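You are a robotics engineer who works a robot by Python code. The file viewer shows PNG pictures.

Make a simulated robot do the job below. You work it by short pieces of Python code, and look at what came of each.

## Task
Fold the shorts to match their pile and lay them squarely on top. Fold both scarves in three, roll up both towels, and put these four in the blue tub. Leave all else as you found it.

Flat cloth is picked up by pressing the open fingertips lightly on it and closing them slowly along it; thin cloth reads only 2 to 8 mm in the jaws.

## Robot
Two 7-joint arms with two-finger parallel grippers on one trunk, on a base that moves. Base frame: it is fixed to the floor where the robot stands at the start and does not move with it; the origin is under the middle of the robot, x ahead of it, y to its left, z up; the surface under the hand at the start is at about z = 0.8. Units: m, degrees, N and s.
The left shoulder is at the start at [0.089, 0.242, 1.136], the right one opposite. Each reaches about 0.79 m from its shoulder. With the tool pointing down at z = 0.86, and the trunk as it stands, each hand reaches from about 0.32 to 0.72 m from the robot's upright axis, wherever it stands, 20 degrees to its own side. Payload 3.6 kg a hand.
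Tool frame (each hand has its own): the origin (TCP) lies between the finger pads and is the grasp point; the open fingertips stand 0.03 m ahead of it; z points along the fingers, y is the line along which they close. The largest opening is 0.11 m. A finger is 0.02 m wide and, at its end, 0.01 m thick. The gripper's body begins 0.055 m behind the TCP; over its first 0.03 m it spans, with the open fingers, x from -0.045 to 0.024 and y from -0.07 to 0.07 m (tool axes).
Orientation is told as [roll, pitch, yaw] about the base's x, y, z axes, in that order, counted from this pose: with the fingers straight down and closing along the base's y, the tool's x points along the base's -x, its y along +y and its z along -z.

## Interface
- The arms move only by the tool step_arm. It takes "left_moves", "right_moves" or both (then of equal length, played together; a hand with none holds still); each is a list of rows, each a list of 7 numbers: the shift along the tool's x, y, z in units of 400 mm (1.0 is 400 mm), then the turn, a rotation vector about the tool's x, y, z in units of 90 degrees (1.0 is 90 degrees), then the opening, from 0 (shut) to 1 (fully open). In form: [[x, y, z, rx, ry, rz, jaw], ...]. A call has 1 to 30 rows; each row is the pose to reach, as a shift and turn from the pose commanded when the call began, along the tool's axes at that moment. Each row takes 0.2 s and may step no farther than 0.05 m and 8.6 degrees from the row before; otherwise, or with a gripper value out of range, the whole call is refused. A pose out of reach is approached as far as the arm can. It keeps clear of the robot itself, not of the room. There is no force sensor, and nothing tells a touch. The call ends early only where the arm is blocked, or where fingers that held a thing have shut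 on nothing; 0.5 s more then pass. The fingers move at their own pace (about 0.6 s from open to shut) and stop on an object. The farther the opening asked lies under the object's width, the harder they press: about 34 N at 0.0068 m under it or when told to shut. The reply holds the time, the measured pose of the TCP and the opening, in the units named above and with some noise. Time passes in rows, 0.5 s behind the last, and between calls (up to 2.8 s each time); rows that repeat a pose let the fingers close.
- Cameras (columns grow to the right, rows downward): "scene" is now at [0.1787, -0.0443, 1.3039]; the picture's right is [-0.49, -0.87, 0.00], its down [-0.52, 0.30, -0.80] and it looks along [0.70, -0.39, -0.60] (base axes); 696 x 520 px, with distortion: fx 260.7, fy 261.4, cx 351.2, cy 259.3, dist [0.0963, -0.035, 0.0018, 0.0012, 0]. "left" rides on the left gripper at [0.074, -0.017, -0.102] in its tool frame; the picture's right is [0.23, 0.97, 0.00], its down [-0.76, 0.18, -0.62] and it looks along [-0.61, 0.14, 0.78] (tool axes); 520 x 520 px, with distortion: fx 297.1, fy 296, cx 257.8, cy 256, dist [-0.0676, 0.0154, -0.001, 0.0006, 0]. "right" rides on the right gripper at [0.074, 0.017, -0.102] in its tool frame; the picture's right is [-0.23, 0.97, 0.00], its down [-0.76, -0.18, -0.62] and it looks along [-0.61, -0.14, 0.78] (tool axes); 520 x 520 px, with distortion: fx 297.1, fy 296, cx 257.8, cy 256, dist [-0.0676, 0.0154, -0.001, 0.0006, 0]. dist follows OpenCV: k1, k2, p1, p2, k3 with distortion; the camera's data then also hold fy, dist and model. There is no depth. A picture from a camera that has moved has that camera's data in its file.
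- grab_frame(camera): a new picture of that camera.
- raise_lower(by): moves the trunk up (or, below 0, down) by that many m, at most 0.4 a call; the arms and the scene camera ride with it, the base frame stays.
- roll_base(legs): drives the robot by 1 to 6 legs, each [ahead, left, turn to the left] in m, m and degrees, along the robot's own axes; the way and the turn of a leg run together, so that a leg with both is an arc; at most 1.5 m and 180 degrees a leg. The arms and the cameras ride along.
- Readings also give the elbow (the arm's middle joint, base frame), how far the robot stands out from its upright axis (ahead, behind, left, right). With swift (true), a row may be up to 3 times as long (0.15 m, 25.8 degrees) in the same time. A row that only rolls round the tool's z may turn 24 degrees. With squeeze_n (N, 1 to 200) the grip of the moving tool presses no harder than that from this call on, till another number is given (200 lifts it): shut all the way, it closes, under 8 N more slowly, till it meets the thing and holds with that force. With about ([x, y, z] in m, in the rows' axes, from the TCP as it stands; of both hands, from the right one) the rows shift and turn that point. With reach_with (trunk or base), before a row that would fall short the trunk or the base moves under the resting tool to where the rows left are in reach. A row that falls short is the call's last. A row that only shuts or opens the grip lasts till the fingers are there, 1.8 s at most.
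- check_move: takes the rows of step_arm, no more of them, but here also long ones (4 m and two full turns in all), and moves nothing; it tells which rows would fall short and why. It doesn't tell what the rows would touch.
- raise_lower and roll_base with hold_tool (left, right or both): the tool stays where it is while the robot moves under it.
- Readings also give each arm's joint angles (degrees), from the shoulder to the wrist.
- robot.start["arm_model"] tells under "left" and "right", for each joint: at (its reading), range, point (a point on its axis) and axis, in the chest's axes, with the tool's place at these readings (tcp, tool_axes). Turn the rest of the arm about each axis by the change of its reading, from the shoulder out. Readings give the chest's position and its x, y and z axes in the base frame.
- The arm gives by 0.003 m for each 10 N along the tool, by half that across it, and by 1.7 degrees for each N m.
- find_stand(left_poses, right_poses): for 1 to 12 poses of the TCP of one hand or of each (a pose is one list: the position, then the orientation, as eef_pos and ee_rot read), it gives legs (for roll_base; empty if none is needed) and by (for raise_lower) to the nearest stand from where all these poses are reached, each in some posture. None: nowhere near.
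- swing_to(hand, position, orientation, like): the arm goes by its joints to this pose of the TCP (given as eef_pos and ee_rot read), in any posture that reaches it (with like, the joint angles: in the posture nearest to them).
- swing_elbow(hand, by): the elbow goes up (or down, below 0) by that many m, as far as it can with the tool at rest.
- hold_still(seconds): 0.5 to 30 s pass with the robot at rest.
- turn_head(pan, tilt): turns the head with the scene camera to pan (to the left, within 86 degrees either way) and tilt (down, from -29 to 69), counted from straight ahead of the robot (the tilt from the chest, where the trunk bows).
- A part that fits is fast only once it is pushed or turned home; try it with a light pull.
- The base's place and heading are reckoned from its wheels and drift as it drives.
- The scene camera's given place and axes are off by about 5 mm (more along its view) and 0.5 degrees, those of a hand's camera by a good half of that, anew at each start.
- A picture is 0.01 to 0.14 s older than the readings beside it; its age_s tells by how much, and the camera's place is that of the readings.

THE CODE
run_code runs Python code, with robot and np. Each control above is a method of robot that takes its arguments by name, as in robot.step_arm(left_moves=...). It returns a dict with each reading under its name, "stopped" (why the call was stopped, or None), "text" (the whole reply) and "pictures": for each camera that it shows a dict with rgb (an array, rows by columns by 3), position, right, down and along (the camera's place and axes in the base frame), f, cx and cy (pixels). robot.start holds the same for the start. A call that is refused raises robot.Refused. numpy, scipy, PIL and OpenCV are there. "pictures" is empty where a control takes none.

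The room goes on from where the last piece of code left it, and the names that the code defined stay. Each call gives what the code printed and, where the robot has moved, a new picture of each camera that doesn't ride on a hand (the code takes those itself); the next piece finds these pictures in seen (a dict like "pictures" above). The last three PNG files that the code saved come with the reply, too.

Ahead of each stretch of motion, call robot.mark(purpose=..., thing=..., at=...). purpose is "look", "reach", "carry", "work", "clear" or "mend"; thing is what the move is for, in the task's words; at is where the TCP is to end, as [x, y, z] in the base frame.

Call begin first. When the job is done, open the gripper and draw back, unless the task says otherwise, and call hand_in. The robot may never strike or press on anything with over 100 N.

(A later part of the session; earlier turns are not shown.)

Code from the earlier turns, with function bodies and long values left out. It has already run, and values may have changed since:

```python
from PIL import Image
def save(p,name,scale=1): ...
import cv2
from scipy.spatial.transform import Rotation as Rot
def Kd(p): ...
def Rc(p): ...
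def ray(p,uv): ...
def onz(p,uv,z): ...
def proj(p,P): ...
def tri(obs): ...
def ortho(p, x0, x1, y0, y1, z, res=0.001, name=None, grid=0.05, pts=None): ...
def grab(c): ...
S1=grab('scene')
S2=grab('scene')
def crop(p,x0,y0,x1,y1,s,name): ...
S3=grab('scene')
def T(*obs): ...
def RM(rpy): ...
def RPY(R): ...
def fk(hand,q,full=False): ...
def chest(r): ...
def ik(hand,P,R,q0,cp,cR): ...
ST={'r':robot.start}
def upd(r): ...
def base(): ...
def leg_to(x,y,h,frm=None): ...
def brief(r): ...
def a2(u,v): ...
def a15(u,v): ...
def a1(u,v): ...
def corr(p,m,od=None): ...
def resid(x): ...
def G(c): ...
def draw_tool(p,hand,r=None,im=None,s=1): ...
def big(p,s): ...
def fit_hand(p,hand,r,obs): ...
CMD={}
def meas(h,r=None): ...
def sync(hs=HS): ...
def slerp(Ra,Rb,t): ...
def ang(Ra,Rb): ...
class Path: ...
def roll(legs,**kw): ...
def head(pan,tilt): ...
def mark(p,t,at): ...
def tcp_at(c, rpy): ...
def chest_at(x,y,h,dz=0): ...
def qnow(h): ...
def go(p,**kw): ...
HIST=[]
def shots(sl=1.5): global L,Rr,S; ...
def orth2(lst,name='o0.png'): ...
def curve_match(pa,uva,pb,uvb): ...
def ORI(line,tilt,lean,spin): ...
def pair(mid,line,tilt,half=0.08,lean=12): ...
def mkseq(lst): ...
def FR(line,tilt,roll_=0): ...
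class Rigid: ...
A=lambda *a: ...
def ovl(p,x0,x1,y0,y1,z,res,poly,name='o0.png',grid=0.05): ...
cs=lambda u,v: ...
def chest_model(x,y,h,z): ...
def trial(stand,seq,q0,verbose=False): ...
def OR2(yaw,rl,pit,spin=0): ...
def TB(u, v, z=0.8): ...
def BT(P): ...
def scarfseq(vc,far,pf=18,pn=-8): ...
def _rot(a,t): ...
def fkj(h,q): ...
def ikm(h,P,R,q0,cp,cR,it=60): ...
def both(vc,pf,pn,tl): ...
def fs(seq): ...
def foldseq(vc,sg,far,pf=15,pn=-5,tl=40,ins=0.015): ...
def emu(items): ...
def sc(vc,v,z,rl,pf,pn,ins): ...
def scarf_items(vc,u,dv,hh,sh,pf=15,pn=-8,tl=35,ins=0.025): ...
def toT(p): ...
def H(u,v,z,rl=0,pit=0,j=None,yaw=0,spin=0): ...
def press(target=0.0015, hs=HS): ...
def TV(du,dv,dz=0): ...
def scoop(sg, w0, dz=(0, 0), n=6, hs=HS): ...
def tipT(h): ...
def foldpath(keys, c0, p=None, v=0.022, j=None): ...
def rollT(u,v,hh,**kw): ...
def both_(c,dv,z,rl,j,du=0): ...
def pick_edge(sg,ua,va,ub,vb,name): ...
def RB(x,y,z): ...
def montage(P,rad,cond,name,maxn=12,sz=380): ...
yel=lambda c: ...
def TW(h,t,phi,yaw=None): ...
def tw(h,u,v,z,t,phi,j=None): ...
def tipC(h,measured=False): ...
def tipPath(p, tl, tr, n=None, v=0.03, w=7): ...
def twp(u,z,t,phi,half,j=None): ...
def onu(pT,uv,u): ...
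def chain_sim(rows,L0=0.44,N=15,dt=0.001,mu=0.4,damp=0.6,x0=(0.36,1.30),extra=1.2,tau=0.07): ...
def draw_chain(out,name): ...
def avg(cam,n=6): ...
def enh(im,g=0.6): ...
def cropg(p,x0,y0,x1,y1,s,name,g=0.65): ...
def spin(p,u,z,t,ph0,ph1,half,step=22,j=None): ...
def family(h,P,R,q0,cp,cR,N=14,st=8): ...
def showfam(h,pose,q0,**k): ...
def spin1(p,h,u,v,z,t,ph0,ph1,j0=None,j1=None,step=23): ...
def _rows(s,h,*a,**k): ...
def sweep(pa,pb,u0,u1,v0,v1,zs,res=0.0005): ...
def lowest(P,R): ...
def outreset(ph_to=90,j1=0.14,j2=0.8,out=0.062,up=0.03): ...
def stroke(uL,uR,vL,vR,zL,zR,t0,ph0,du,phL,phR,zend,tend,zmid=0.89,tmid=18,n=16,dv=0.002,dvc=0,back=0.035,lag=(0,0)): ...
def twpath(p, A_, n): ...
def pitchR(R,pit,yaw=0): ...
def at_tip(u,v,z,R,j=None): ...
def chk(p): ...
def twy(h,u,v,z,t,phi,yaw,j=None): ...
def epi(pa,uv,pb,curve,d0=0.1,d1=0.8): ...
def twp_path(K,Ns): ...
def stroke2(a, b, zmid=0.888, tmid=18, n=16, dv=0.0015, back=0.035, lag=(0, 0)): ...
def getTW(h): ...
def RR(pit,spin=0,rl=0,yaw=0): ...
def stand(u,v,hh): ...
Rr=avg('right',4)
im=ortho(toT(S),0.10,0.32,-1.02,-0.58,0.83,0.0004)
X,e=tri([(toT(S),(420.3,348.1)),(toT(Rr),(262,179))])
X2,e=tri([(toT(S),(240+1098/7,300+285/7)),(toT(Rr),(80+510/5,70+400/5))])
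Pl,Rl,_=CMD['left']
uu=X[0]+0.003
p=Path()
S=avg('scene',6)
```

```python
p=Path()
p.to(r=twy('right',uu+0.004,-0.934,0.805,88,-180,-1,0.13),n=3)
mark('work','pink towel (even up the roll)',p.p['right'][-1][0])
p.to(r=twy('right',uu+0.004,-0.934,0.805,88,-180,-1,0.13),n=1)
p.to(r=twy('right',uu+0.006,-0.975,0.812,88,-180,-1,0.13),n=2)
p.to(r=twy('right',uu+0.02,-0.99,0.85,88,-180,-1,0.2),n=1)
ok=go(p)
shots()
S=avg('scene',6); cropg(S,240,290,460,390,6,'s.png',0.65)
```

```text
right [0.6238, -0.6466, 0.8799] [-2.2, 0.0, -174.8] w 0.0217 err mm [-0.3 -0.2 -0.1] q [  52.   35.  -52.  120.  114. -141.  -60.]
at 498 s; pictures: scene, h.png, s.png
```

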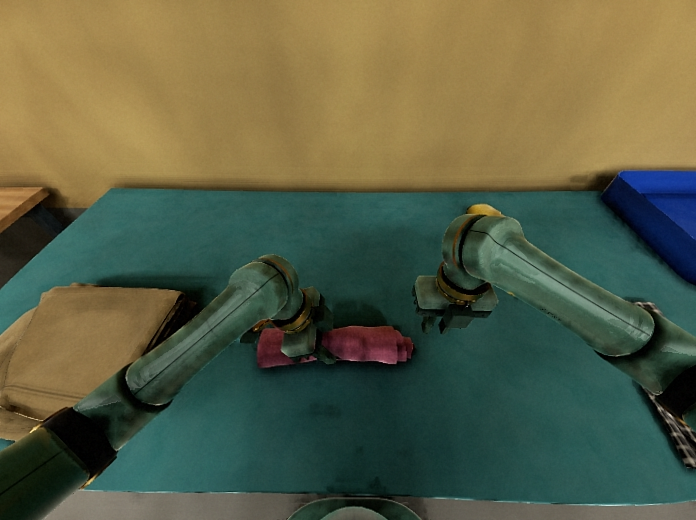

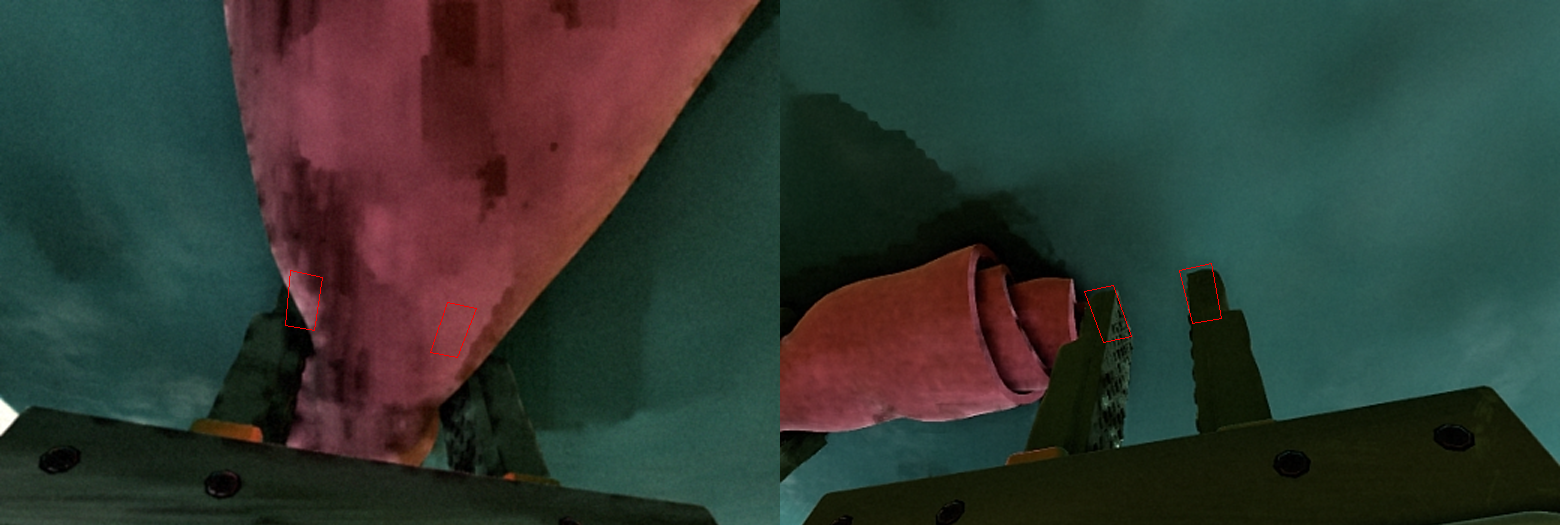

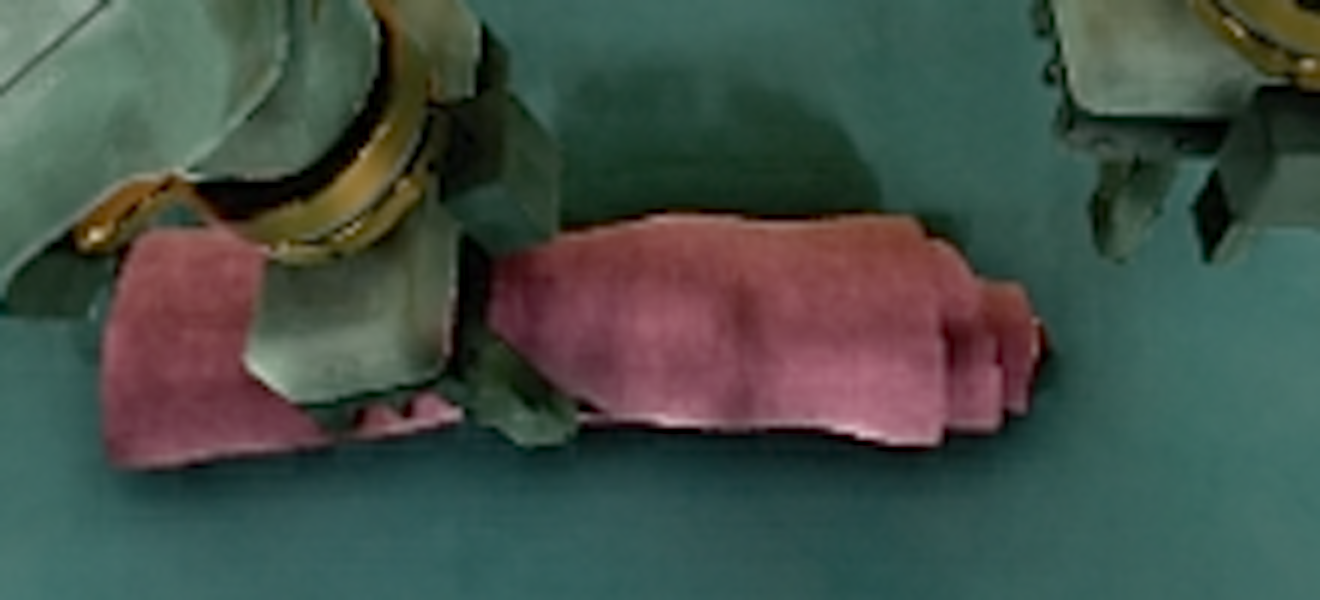

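```python
print(emu([(stand(-0.19,-1.02,-1.8),{'right':(TB(0.505,-1.235,0.80),RR(12,-180))}),(stand(-0.19,-1.02,-1.8),{'right':(TB(0.48,-1.235,0.90),RR(12,-180))})]))
p=Path().to(l=(Pl,Rl,0.2),n=1)
ok=go(p)
if ok:
    p=Path()
    lt=twy('left',0.215,-0.75,0.96,68,-90,-1,0.2)
    rt=H(0.47,-1.04,0.92,0,12,0.85,0,-180)
    mark('carry','pink towel (rolled)',lt[0])
    p.to(l=twy('left',0.211,-0.793,0.85,68,-90,-1,0.2),r=H(0.27,-1.005,0.89,0,3,0.4,0,-180),n=3)
    p.to(l=lt,r=rt,n=6)
    ok=go(p)
shots()
```

```text
every row is in reach
left [0.5971, -0.4407, 0.838] [-0.1, -22.3, -84.8] w 0.0246 err mm [0.2 0.2 0.2] q [  37.   22.  -45.  115.   90. -118.   10.]
left [0.5959, -0.3951, 0.9875] [0.0, -22.3, -85.0] w 0.0241 err mm [-0.1  0.6 -0.3] q [  61.   34.  -46.  125.  124. -126.   31.]
right [0.8864, -0.667, 0.9504] [-0.3, 12.0, -173.9] w 0.0937 err mm [ 0.6 -0.2 -1. ] q [  76.   14.  -41.   58.   83. -122. -115.]
at 502 s; pictures: scene, h.png
```

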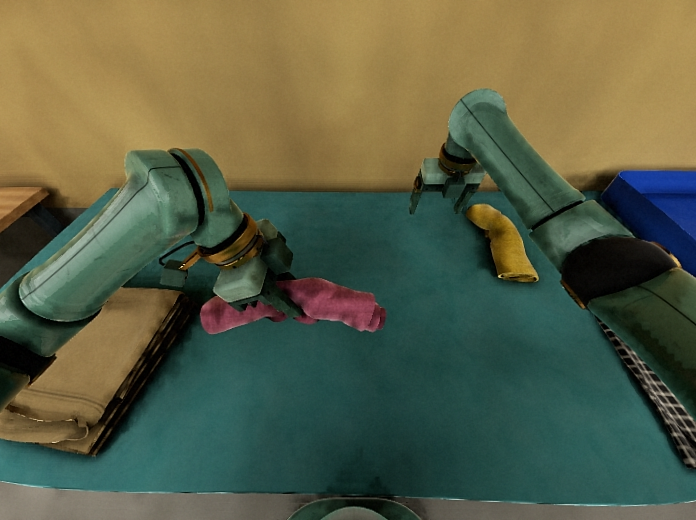

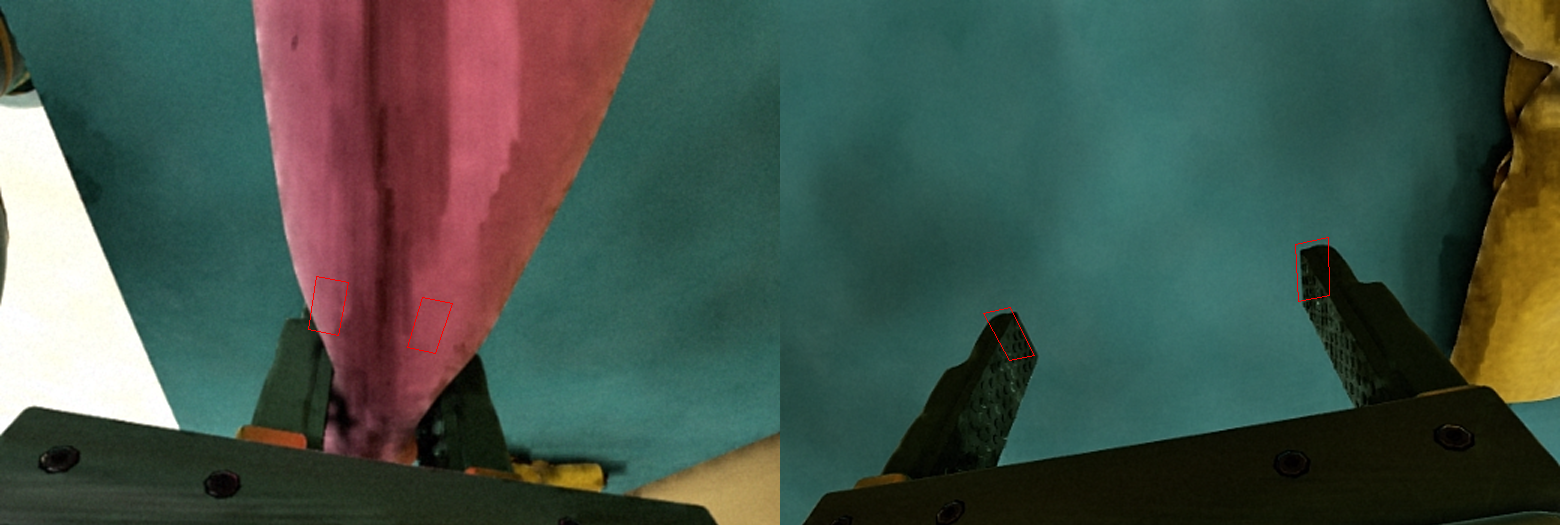

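```python
b=base(); print(BT(b), b)
mark('reach','yellow towel (rolled)',H(0.47,-1.235,0.92,0,12,0.85,0,-180)[0])
r=rollT(-0.19,-1.02,-1.8)
head(-32,42)
shots()
S=avg('scene',8)
Image.fromarray(enh(cv2.resize(S['rgb'].astype(np.float32),None,fx=2,fy=2,interpolation=cv2.INTER_CUBIC).clip(0,255),0.7)).save('s.png')
print(tipT('left'),tipT('right'))
```

```text
[-0.1891 -0.8251] [ 0.2036 -0.5259  4.5   ]
base [0.2269, -0.7186, 4.7] None
[ 0.2149 -0.935   0.9561] [ 0.4701 -1.2346  0.9188]
at 506 s; pictures: scene, h.png, s.png
```

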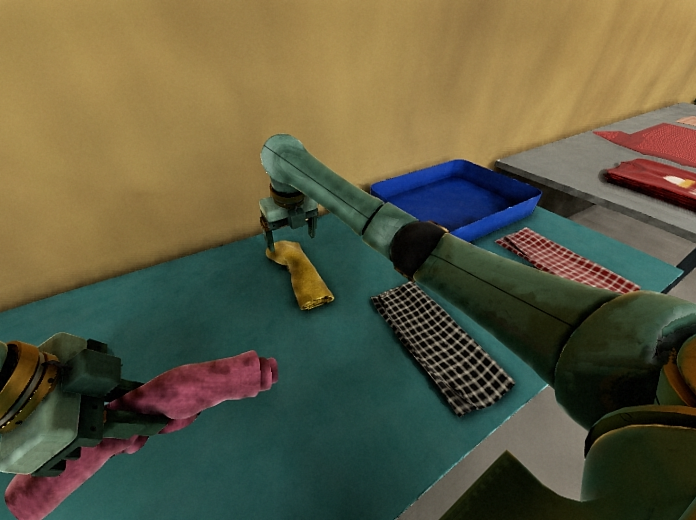

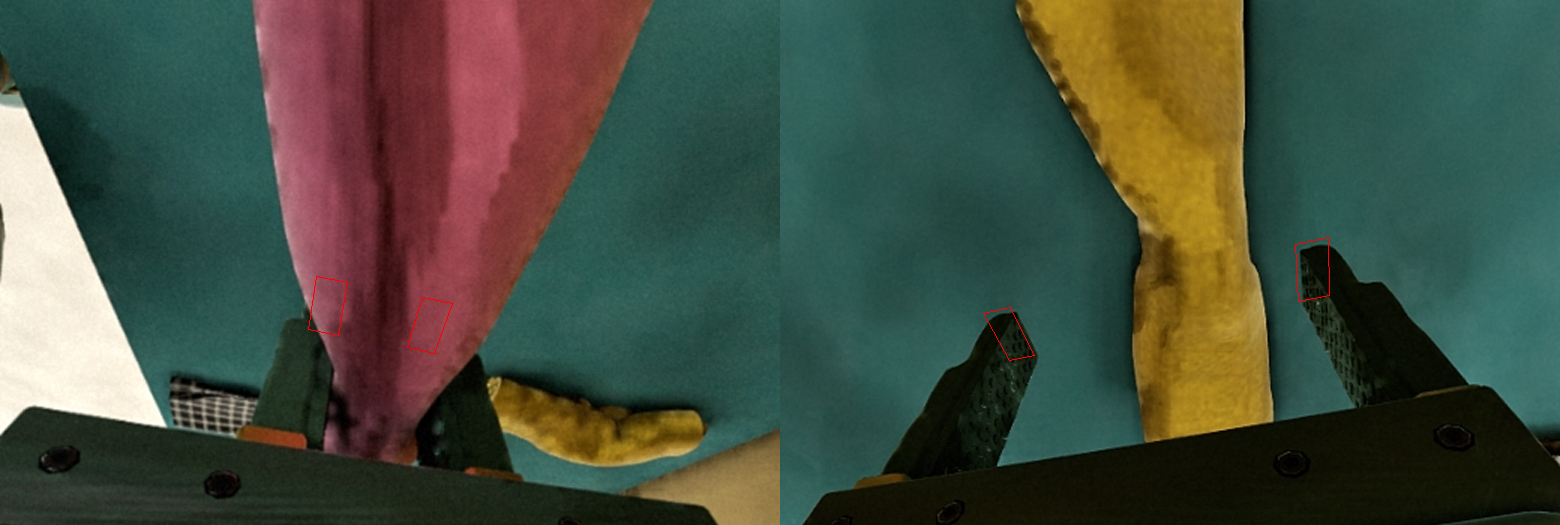

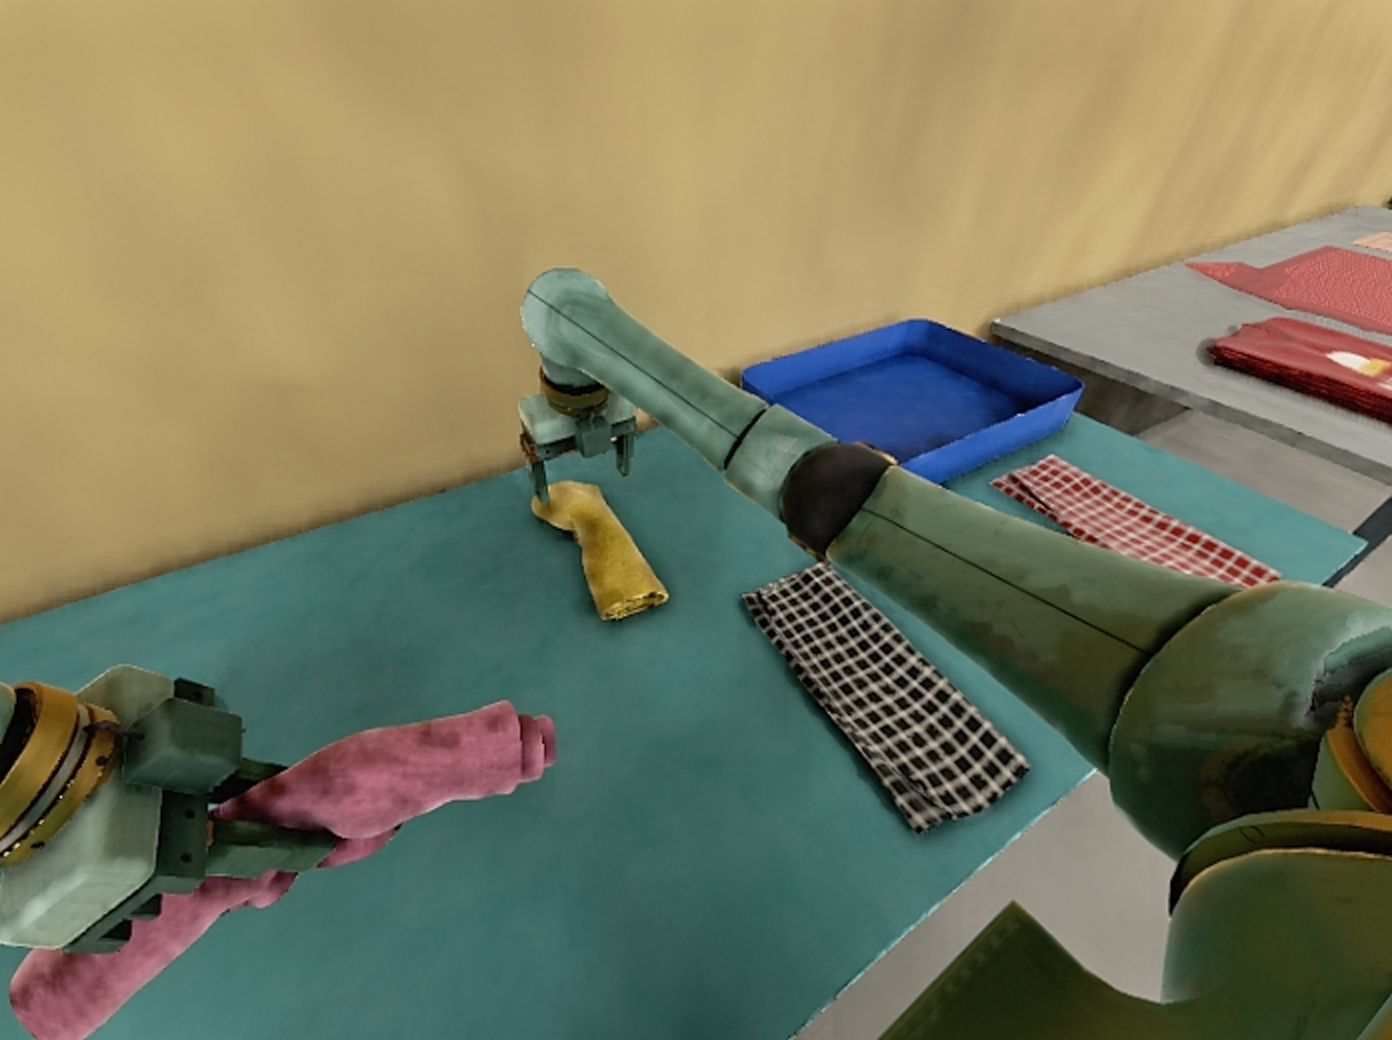

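```python
Rr=avg('right',4); L=avg('left',4)
a=ortho(toT(Rr),0.33,0.70,-1.36,-1.10,0.825,0.0005); b=ortho(toT(S),0.33,0.70,-1.36,-1.10,0.825,0.0005)
Image.fromarray(np.hstack([enh(a,0.7),enh(b,0.7)])).save('o.png')
cropg(S,355,145,560,260,7,'s.png',0.55)
cropg(L,300,230,500,330,7,'l.png',0.6)
```

```text
at 506 s; pictures: o.png, s.png, l.png
```

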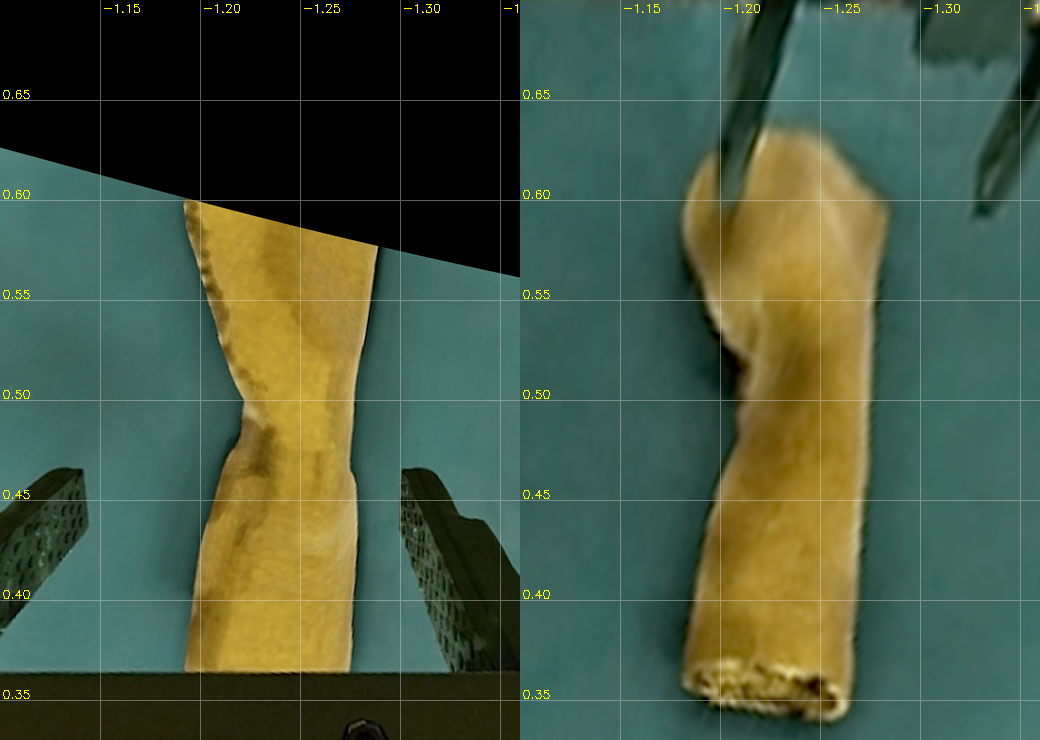

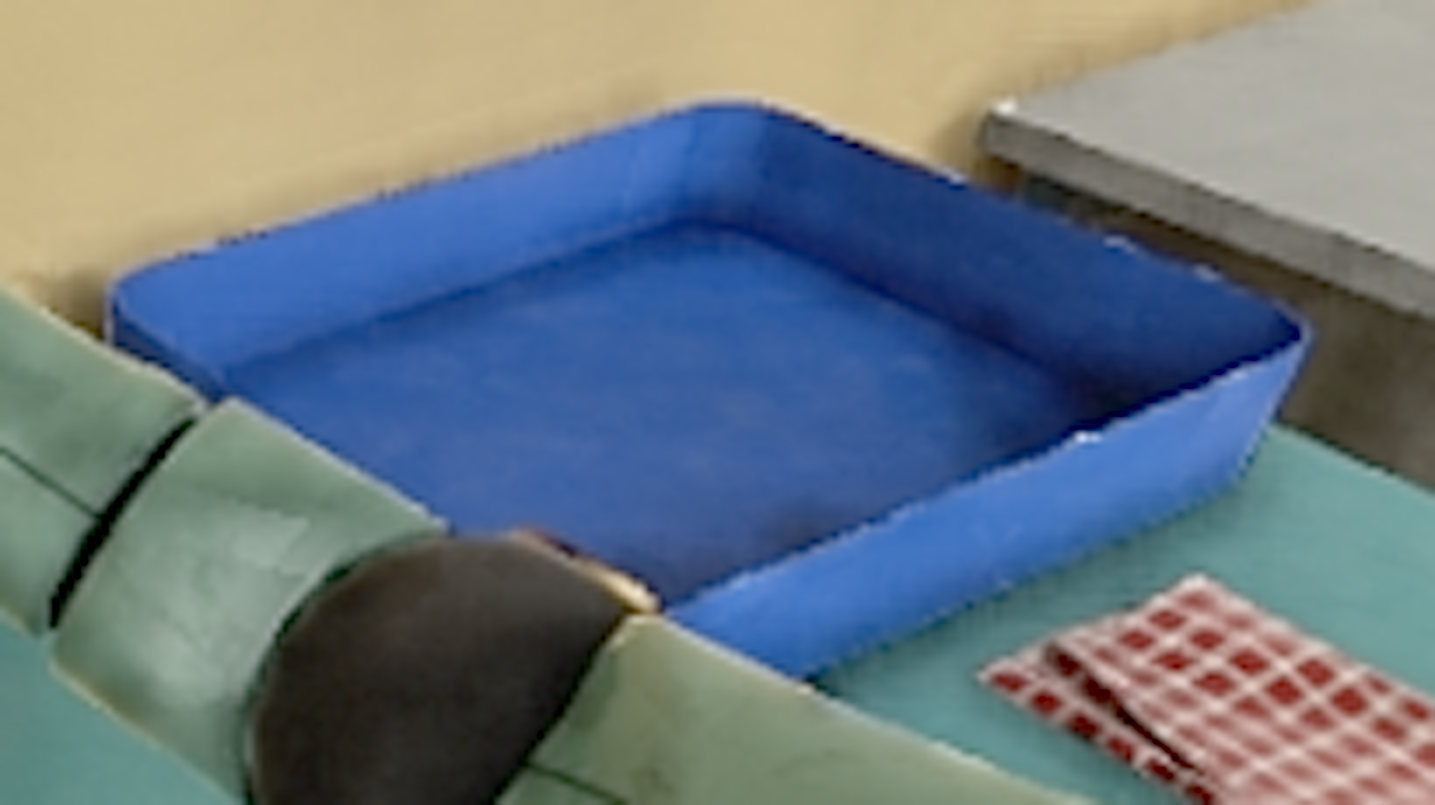

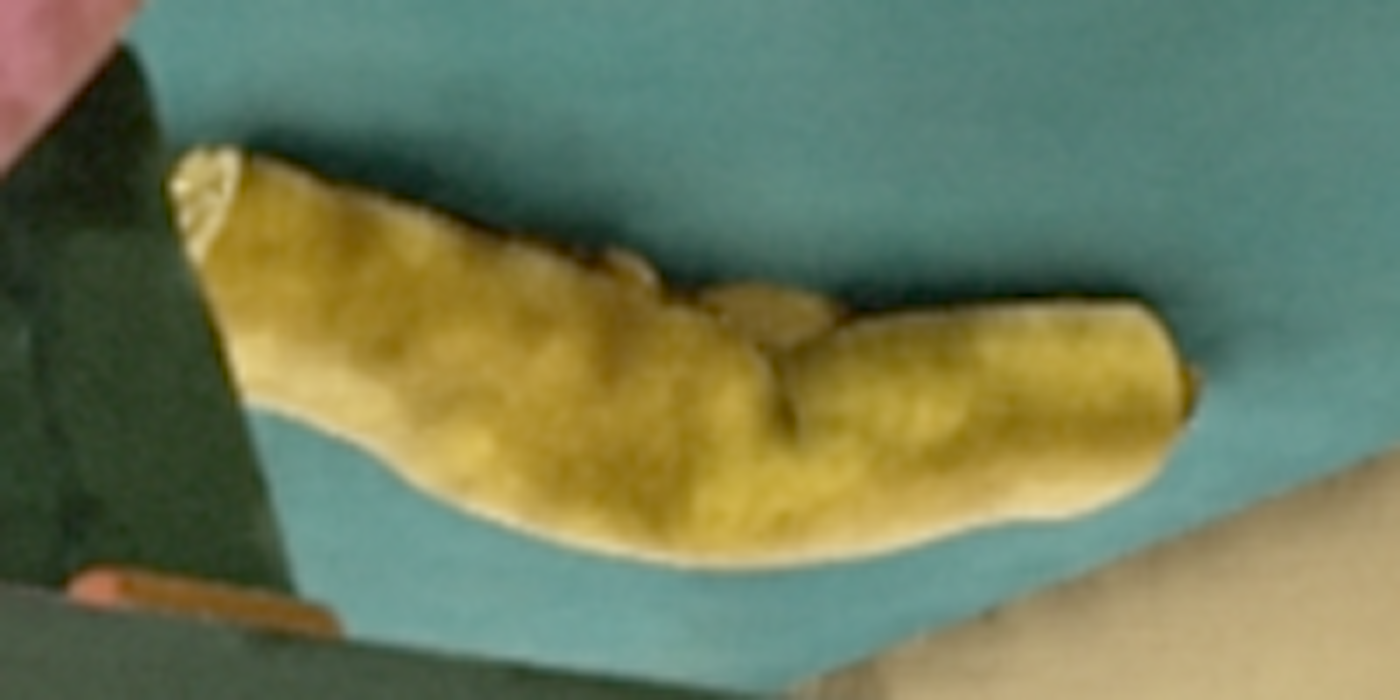

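```python
St=toT(S)
def cp_(pts): return [(355+(x+.5)/7-.5,145+(y+.5)/7-.5) for x,y in pts]
print('near bottom',onz(St,cp_([(810,683),(1020,582),(1230,485)]),0.80).round(3))
print('far floor',onz(St,cp_([(235,368),(450,295),(680,222)]),0.803).round(3))
print('right floor',onz(St,cp_([(740,232),(920,310),(1090,395)]),0.803).round(3))
for z in (0.87,0.88,0.89):
    print(z,'near rim',onz(St,cp_([(680,602),(980,476),(1280,358)]),z)[:,:2].round(3).tolist())
    print(z,'far rim',onz(St,cp_([(160,263),(420,186),(690,105)]),z)[:,:2].round(3).tolist())
    print(z,'right rim',onz(St,cp_([(780,110),(1030,205),(1280,303)]),z)[:,:2].round(3).tolist())
    print(z,'left rim',onz(St,cp_([(115,305),(205,375)]),z)[:,:2].round(3).tolist())
print('table right end',onz(St,cp_([(1285,425),(1430,490)]),0.80).round(3))
print('table front',onz(St,[(682,272),(546,386),(400,517)],0.80).round(3))
```

```text
near bottom [[ 0.321 -1.748  0.8  ]
 [ 0.317 -1.892  0.8  ]
 [ 0.312 -2.049  0.8  ]]
far floor [[ 0.688 -1.719  0.803]
 [ 0.684 -1.881  0.803]
 [ 0.673 -2.067  0.803]]
right floor [[ 0.641 -2.085  0.803]
 [ 0.513 -2.084  0.803]
 [ 0.401 -2.071  0.803]]
0.87 near rim [[0.338, -1.659], [0.33, -1.84], [0.317, -2.042]]
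0.87 far rim [[0.709, -1.675], [0.7, -1.857], [0.69, -2.07]]
0.87 right rim [[0.653, -2.106], [0.486, -2.103], [0.347, -2.096]]
0.87 left rim [[0.684, -1.626], [0.599, -1.618]]
0.88 near rim [[0.33, -1.646], [0.322, -1.823], [0.309, -2.021]]
0.88 far rim [[0.693, -1.661], [0.684, -1.84], [0.675, -2.048]]
0.88 right rim [[0.638, -2.083], [0.475, -2.08], [0.339, -2.073]]
0.88 left rim [[0.668, -1.613], [0.585, -1.606]]
0.89 near rim [[0.322, -1.633], [0.314, -1.806], [0.301, -1.999]]
0.89 far rim [[0.676, -1.648], [0.668, -1.822], [0.659, -2.026]]
0.89 right rim [[0.623, -2.06], [0.463, -2.057], [0.331, -2.05]]
0.89 left rim [[0.652, -1.601], [0.571, -1.594]]
table right end [[ 0.329 -2.126  0.8  ]
 [ 0.256 -2.121  0.8  ]]
table front [[-0.065 -2.092  0.8  ]
 [-0.036 -1.498  0.8  ]
 [-0.02  -1.153  0.8  ]]
at 506 s; pictures: none, as the robot has not moved
```

```python
for pit in (3,6,9):
    p=Path().to(r=H(0.485,-1.24,0.85,0,pit,0.85,0,-180)).to(r=H(0.488,-1.24,0.80,0,pit,0.85,0,-180))
    print(pit,chk(p)[:150])
for hh in (-8,):
  st=stand(-0.195,-1.70,hh)
  for pit in (20,30,40):
    print(pit,'L',emu([(st,{'left':(TB(0.565,-1.68,0.812),RR(pit,0))})])[:170])
    for sp in (0,-180):
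        print(pit,'R',sp,emu([(st,{'right':(TB(0.555,-1.98,0.812),RR(pit,sp))})])[:170])
  print('pink',emu([(st,{'left':(TB(0.45,-1.83,0.815),TW('left',68,-90,-2))})])[:170])
  for vv in (-1.72,-1.83,-1.94):
    print('yel',vv,emu([(st,{'right':(TB(0.39,vv,0.805),RR(0,-90))})])[:170])
```

```text
3 right hand would fall short: row 2, 3, 4 (row 2: the arm is stretched; short by 0.005 m and 1.0 degrees; the last pose is in reach with the trunk move
6 right hand would fall short: row 4 (row 4: the arm is stretched; short by 0.017 m and 0.0 degrees; the last pose is in reach with the trunk moved by -
9 every row is in reach
20 L left hand would fall short: row 1 (row 1: the arm is stretched; short by 0.031 m and 8.0 degrees; the last pose is in reach with the trunk moved by -0.15 m; with reach_wi
20 R 0 right hand would fall short: row 1 (row 1: the arm is stretched; short by 0.08 m and 86.0 degrees; the last pose is in reach with the trunk moved by -0.1 m; with reach_wi
20 R -180 right hand would fall short: row 1 (row 1: the arm is stretched; short by 0.077 m and 5.0 degrees; the last pose is in reach with the trunk moved by -0.2 m; with reach_wi
30 L left hand would fall short: row 1 (row 1: the arm is stretched; short by 0.003 m and 1.0 degrees; the last pose is in reach with the trunk moved by -0.1 m; with reach_wit
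30 R 0 right hand would fall short: row 1 (row 1: the arm is stretched; short by 0.036 m and 39.0 degrees; the last pose is in reach with the trunk moved by -0.15 m; with reach_
30 R -180 right hand would fall short: row 1 (row 1: the arm is stretched; short by 0.04 m and 5.0 degrees; the last pose is in reach with the trunk moved by -0.15 m; with reach_wi
40 L every row is in reach
40 R 0 every row is in reach
40 R -180 every row is in reach
pink left hand would fall short: row 1 (row 1: the arm is stretched; short by 0.022 m and 0.0 degrees; the last pose is in reach with the trunk moved by -0.15 m; with reach_wi
yel -1.72 right hand would fall short: row 1 (row 1: joint 7 at its end (1 is at the shoulder); short by 0.084 m and 27.0 degrees; the last pose is in reach with the trunk moved by
yel -1.83 right hand would fall short: row 1 (row 1: joint 7 at its end (1 is at the shoulder); short by 0.063 m and 30.0 degrees; another posture of the arm reaches the last pose;
yel -1.94 right hand would fall short: row 1 (row 1: joint 7 at its end (1 is at the shoulder); short by 0.051 m and 37.0 degrees; another posture of the arm reaches the last pose;
at 506 s; pictures: scene
```

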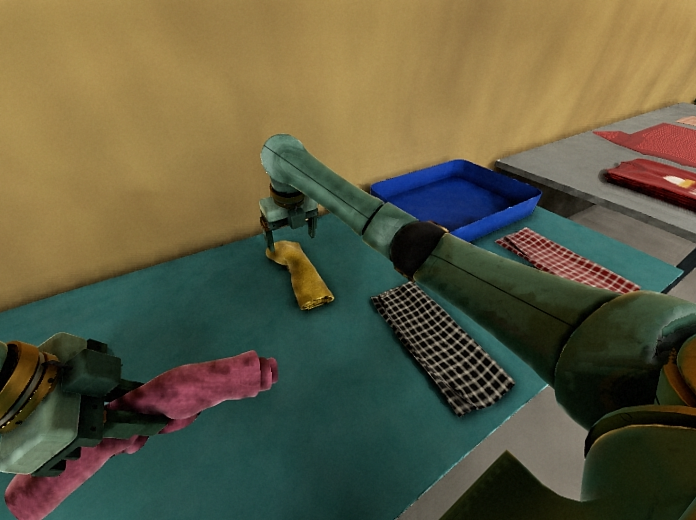

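```python
print(len(HIST))
last=None
for i,(s,l,r_) in enumerate(HIST):
    q=toT(s); P=np.round(q['position'],2); a=q['along']; d=(tuple(P),round(np.degrees(np.arctan2(a[1],a[0]))),round(np.degrees(np.arcsin(-a[2]))))
    if d!=last: print(i,P,d[1:])
    last=d
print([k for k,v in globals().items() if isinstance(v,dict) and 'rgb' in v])
print(robot.start['text'][:1500] if 'text' in robot.start else robot.start.keys())
```

```text
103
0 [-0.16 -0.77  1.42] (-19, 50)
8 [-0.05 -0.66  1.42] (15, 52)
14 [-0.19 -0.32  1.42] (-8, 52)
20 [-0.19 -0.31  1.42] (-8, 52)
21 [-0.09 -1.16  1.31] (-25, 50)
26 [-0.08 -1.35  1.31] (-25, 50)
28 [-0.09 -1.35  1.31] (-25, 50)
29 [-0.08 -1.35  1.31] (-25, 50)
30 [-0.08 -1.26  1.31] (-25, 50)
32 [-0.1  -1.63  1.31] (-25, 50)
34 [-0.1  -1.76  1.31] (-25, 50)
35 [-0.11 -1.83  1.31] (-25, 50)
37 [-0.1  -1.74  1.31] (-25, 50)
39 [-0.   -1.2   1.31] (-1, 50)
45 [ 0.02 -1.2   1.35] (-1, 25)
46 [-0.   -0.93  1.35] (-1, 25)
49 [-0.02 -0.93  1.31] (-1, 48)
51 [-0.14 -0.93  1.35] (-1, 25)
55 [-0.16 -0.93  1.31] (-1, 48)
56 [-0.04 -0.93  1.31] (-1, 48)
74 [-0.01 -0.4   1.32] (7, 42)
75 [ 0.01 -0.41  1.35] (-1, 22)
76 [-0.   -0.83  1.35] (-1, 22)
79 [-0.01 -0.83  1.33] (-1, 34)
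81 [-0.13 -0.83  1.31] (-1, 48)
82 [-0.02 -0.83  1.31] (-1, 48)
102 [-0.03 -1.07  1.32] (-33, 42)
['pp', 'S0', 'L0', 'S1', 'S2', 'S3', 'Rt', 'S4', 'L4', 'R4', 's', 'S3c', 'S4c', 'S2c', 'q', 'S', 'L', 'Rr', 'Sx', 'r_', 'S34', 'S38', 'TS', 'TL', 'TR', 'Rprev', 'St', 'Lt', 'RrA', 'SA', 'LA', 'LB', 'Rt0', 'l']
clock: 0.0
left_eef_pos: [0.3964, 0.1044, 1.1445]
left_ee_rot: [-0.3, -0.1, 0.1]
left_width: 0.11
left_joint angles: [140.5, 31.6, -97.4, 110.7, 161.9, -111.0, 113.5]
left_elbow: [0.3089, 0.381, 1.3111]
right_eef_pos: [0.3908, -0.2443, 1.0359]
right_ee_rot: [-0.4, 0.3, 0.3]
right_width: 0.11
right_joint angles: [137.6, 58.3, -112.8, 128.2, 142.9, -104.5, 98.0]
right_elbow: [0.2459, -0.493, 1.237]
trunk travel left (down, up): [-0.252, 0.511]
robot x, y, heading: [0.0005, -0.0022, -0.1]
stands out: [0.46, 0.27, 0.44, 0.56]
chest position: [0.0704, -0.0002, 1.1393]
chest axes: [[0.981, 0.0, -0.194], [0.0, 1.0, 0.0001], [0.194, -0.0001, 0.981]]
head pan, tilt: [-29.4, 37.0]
at 506 s; pictures: none, as the robot has not moved
```

```python
ims=[robot.start['pictures']['scene']['rgb'],S1['rgb'],S2['rgb'],S3['rgb'],HIST[35][0]['rgb'],HIST[0][0]['rgb']]
ims=[enh(np.asarray(a).astype(float),0.6) for a in ims]
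Image.fromarray(np.vstack([np.hstack(ims[:3]),np.hstack(ims[3:])])).save('o.png')
for n_ in ['S1','S2','S3','S4']: print(n_,toT(globals()[n_])['position'].round(2),toT(globals()[n_])['along'].round(2))
```

```text
S1 [-0.18 -0.22  1.31] [ 0.49  0.66 -0.57]
S2 [-0.21 -0.38  1.32] [ 0.21 -0.88 -0.42]
S3 [-0.16 -0.3   1.28] [ 0.57 -0.06 -0.82]
S4 [ 0.02 -0.74  1.28] [ 0.64 -0.01 -0.77]
at 506 s; pictures: none, as the robot has not moved
```

```python
Image.fromarray(np.hstack([ims[2],ims[4]])).save('o1.png')
Image.fromarray(np.hstack([ims[0],ims[5]])).save('o2.png')
```

```text
at 506 s; pictures: o1.png, o2.png
```

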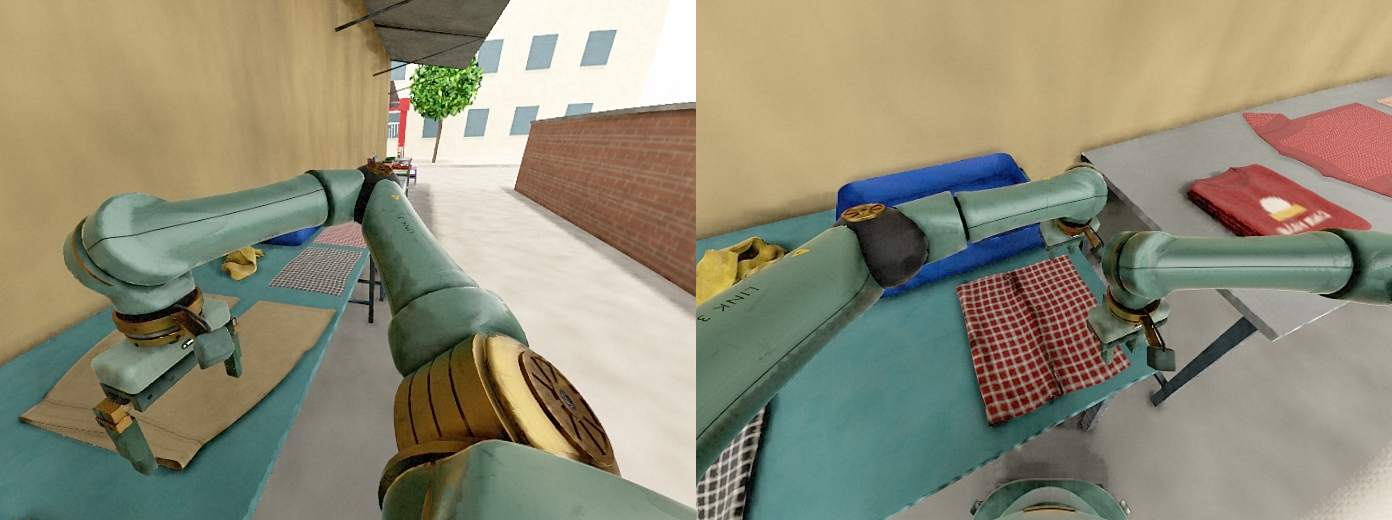

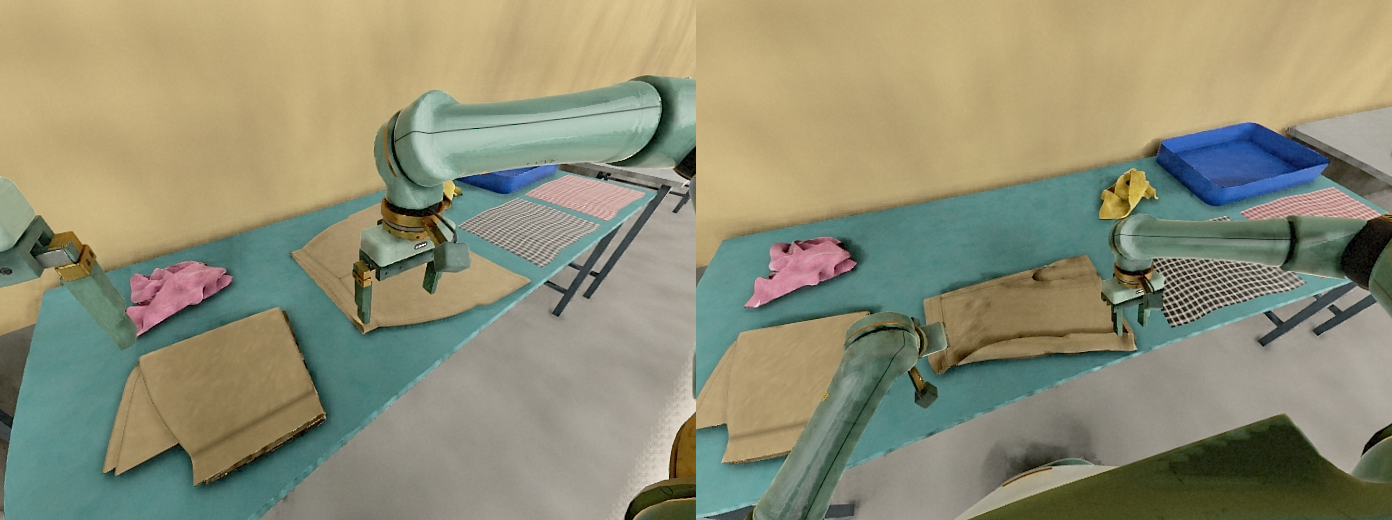

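```python
q=toT(HIST[35][0]); print(q['position'])
print('foot',onz(q,[(389,428)],0.0), onz(toT(HIST[0][0]),[(1262-696,343)],0.0), onz(toT(robot.start['pictures']['scene']),[(556,315)],0.0))
for z in (0.1,0.25,0.4,0.6,0.8):
    X=onz(q,[(359,478),(300,490),(415,488),(279,508),(434,505)],z)[:,:2]-[-0.255,-1.76]
    a=np.radians(-25); X=X@np.array([[np.cos(a),-np.sin(a)],[np.sin(a),np.cos(a)]])
    print(z,X.round(3).tolist())
cropg(HIST[35][0],240,370,500,520,5,'s.png',0.6)
```

```text
[-0.1051 -1.8284  1.3085]
foot [[ 0.0003 -2.0435  0.    ]] [[ 0.0368 -2.0494  0.    ]] [[ 0.0301 -2.0584  0.    ]]
0.1 [[0.198, -0.018], [0.171, 0.183], [0.172, -0.206], [0.13, 0.246], [0.132, -0.26]]
0.25 [[0.194, -0.015], [0.17, 0.16], [0.171, -0.18], [0.134, 0.216], [0.136, -0.228]]
0.4 [[0.19, -0.013], [0.17, 0.138], [0.17, -0.154], [0.139, 0.185], [0.14, -0.195]]
0.6 [[0.184, -0.01], [0.169, 0.108], [0.169, -0.12], [0.145, 0.145], [0.146, -0.152]]
0.8 [[0.179, -0.007], [0.167, 0.078], [0.168, -0.086], [0.15, 0.104], [0.151, -0.109]]
at 506 s; pictures: s.png
```

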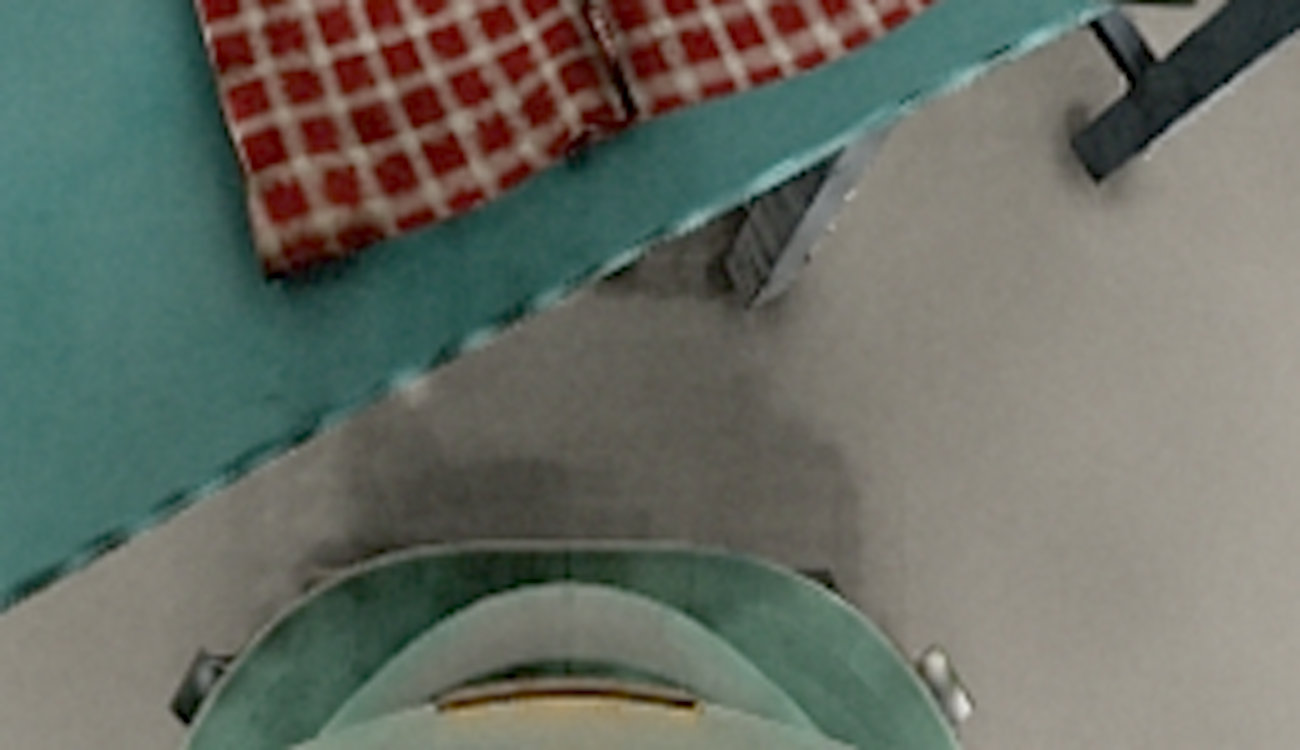

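```python
cp0,cR0=chest(ST['r']); b0=base()
def chest_at(st):
    Rz=Rot.from_euler('z',st[2]-b0[2],degrees=True).as_matrix()
    return Rz@(cp0-[b0[0],b0[1],0])+[st[0],st[1],0],Rz@cR0
seeds={'left':[qnow('left'),np.array([76,14,-41,58,83,-122,0.]),np.array([76,14,-41,58,83,-122,90.]),np.array([76,14,-41,58,83,-122,-90.])],'right':[qnow('right'),np.array([76,14,-41,58,83,-122,0.]),np.array([76,14,-41,58,83,-122,90.])]}
def feas(st,h,c,R):
    cp_,cR_=chest_at(st); P=tcp_at(c,R)
    for s_ in seeds[h]:
        q,e,m=ikm(h,P,R,s_,cp_,cR_)
        if e<1e-3 and q[3]>QM: return q
    return None
QM=15
def need(st,h,c,spin,rl=0):
    for pit in range(0,61,3):
        q=feas(st,h,c,RR(pit,spin,rl))
        if q is not None: return pit
print(need(stand(-0.19,-1.02,-1.6),'right',TB(0.488,-1.24,0.80),-180), need(stand(-0.18,-1.85,-25),'left',TB(0.66,-1.9,0.815),-90))
print('C: scarves at the back')
for bv,hh in [(-1.75,0),(-1.75,-5)]:
    st=stand(-0.195,bv,hh); print(bv,hh,need(st,'left',TB(0.555,-1.68,0.812),0),need(st,'right',TB(0.545,-1.98,0.812),-180))
print("C': scarves at the front")
for bv,hh in [(-1.75,0),(-1.70,-5)]:
    st=stand(-0.195,bv,hh); print(bv,hh,need(st,'left',TB(0.41,-1.68,0.812),0),need(st,'right',TB(0.40,-1.98,0.812),-180))
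print("C': rolls")
for bv,hh in [(-1.75,0),(-1.75,-15),(-1.75,-30),(-1.70,15)]:
    st=stand(-0.195,bv,hh); print(bv,hh,need(st,'left',TB(0.59,-1.80,0.815),-90,-22),need(st,'left',TB(0.52,-1.80,0.815),-90,-22),need(st,'right',TB(0.52,-1.85,0.805),90),need(st,'right',TB(0.60,-1.85,0.805),90))
print('along u')
for bv,hh in [(-1.65,-20),(-1.72,-25),(-1.72,-15)]:
    st=stand(-0.195,bv,hh); print(bv,hh,[(need(st,'left',TB(0.64,v_,0.815),-90),need(st,'right',TB(0.35,v_,0.812),90)) for v_ in (-1.71,-1.86)])
print(ang(RR(0,-90,-22),TW('left',68,-90,0)))
```

```text
9 42
C: scarves at the back
-1.75 0 36 24
-1.75 -5 30 33
C': scarves at the front
-1.75 0 0 0
-1.7 -5 0 0
C': rolls
-1.75 0 None 30 21 57
-1.75 -15 30 9 48 None
-1.75 -30 9 0 None None
-1.7 15 None None 0 21
along u
-1.65 -20 [(None, 6), (None, 0)]
-1.72 -25 [(30, 39), (None, 3)]
-1.72 -15 [(51, 9), (None, 0)]
3.51772264241947e-15
at 506 s; pictures: none, as the robot has not moved
```

```python
cands=[]
for i,(s,l,r_) in enumerate(HIST):
    for nm,q in (('l',l),('r',r_)):
        a=np.array(s['along']); hd=np.arctan2(a[1],a[0]); c=np.array(s['position'])-0.16*np.array([np.cos(hd),np.sin(hd),0]); c[2]=0.8
        uv=proj(q,[c])[0]
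        if 20<uv[0]<500 and 10<uv[1]<300: cands.append((i,nm,uv.round().tolist()))
print(cands)
sel=cands[::max(1,len(cands)//6)][:6]
ims=[enh(np.asarray(HIST[i][1 if nm=='l' else 2]['rgb']).astype(float),0.6)[:400] for i,nm,_ in sel]
while len(ims)<6: ims.append(np.zeros_like(enh(np.asarray(Rr['rgb']).astype(float),0.6)[:400]))
Image.fromarray(np.vstack([np.hstack(ims[:3]),np.hstack(ims[3:6])])).save('o1.png'); print(sel)
```

```text
[(69, 'r', [49.0, 299.0]), (70, 'r', [88.0, 275.0])]
[(69, 'r', [49.0, 299.0]), (70, 'r', [88.0, 275.0])]
at 506 s; pictures: o1.png
```

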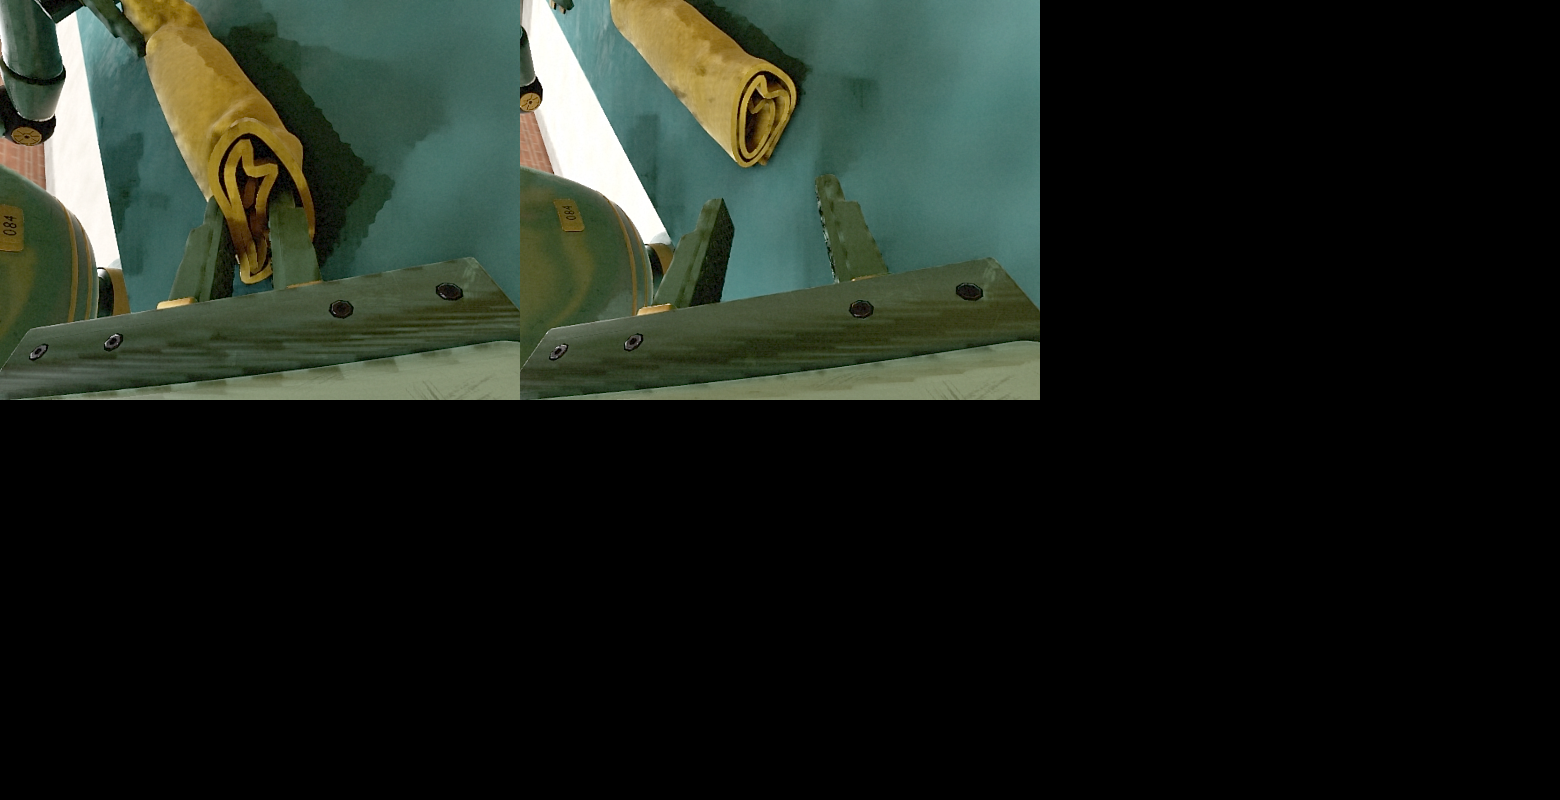

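```python
for i,pts in ((69,[(110,263),(97,262),(60,200),(0,168)]),(70,[(140,243),(130,240),(90,192),(0,168)])):
    s,l,r_=HIST[i]; q=toT(r_); st_=toT(s)
    print(i,q['position'].round(3),st_['position'].round(3))
    for uu_ in (-0.205,-0.12):
        d=ray(q,pts); o=np.array(q['position']); X=o+d*((uu_-o[0])/d[:,0])[:,None]; print(uu_,X.round(3).tolist())
cropg(HIST[69][2],0,150,200,350,5,'s.png',0.55)
```

```text
69 [ 0.221 -1.18   0.939] [-0.036 -0.931  1.312]
-0.205 [[-0.205, -0.846, 0.693], [-0.205, -0.847, 0.716], [-0.205, -0.71, 0.765], [-0.205, -0.665, 0.856]]
-0.12 [[-0.12, -0.912, 0.742], [-0.12, -0.913, 0.76], [-0.12, -0.804, 0.799], [-0.12, -0.768, 0.873]]
70 [ 0.23  -1.256  0.981] [-0.036 -0.931  1.312]
-0.205 [[-0.205, -0.855, 0.672], [-0.205, -0.844, 0.69], [-0.205, -0.69, 0.723], [-0.205, -0.629, 0.875]]
-0.12 [[-0.12, -0.933, 0.732], [-0.12, -0.925, 0.747], [-0.12, -0.801, 0.773], [-0.12, -0.752, 0.896]]
at 506 s; pictures: s.png
```

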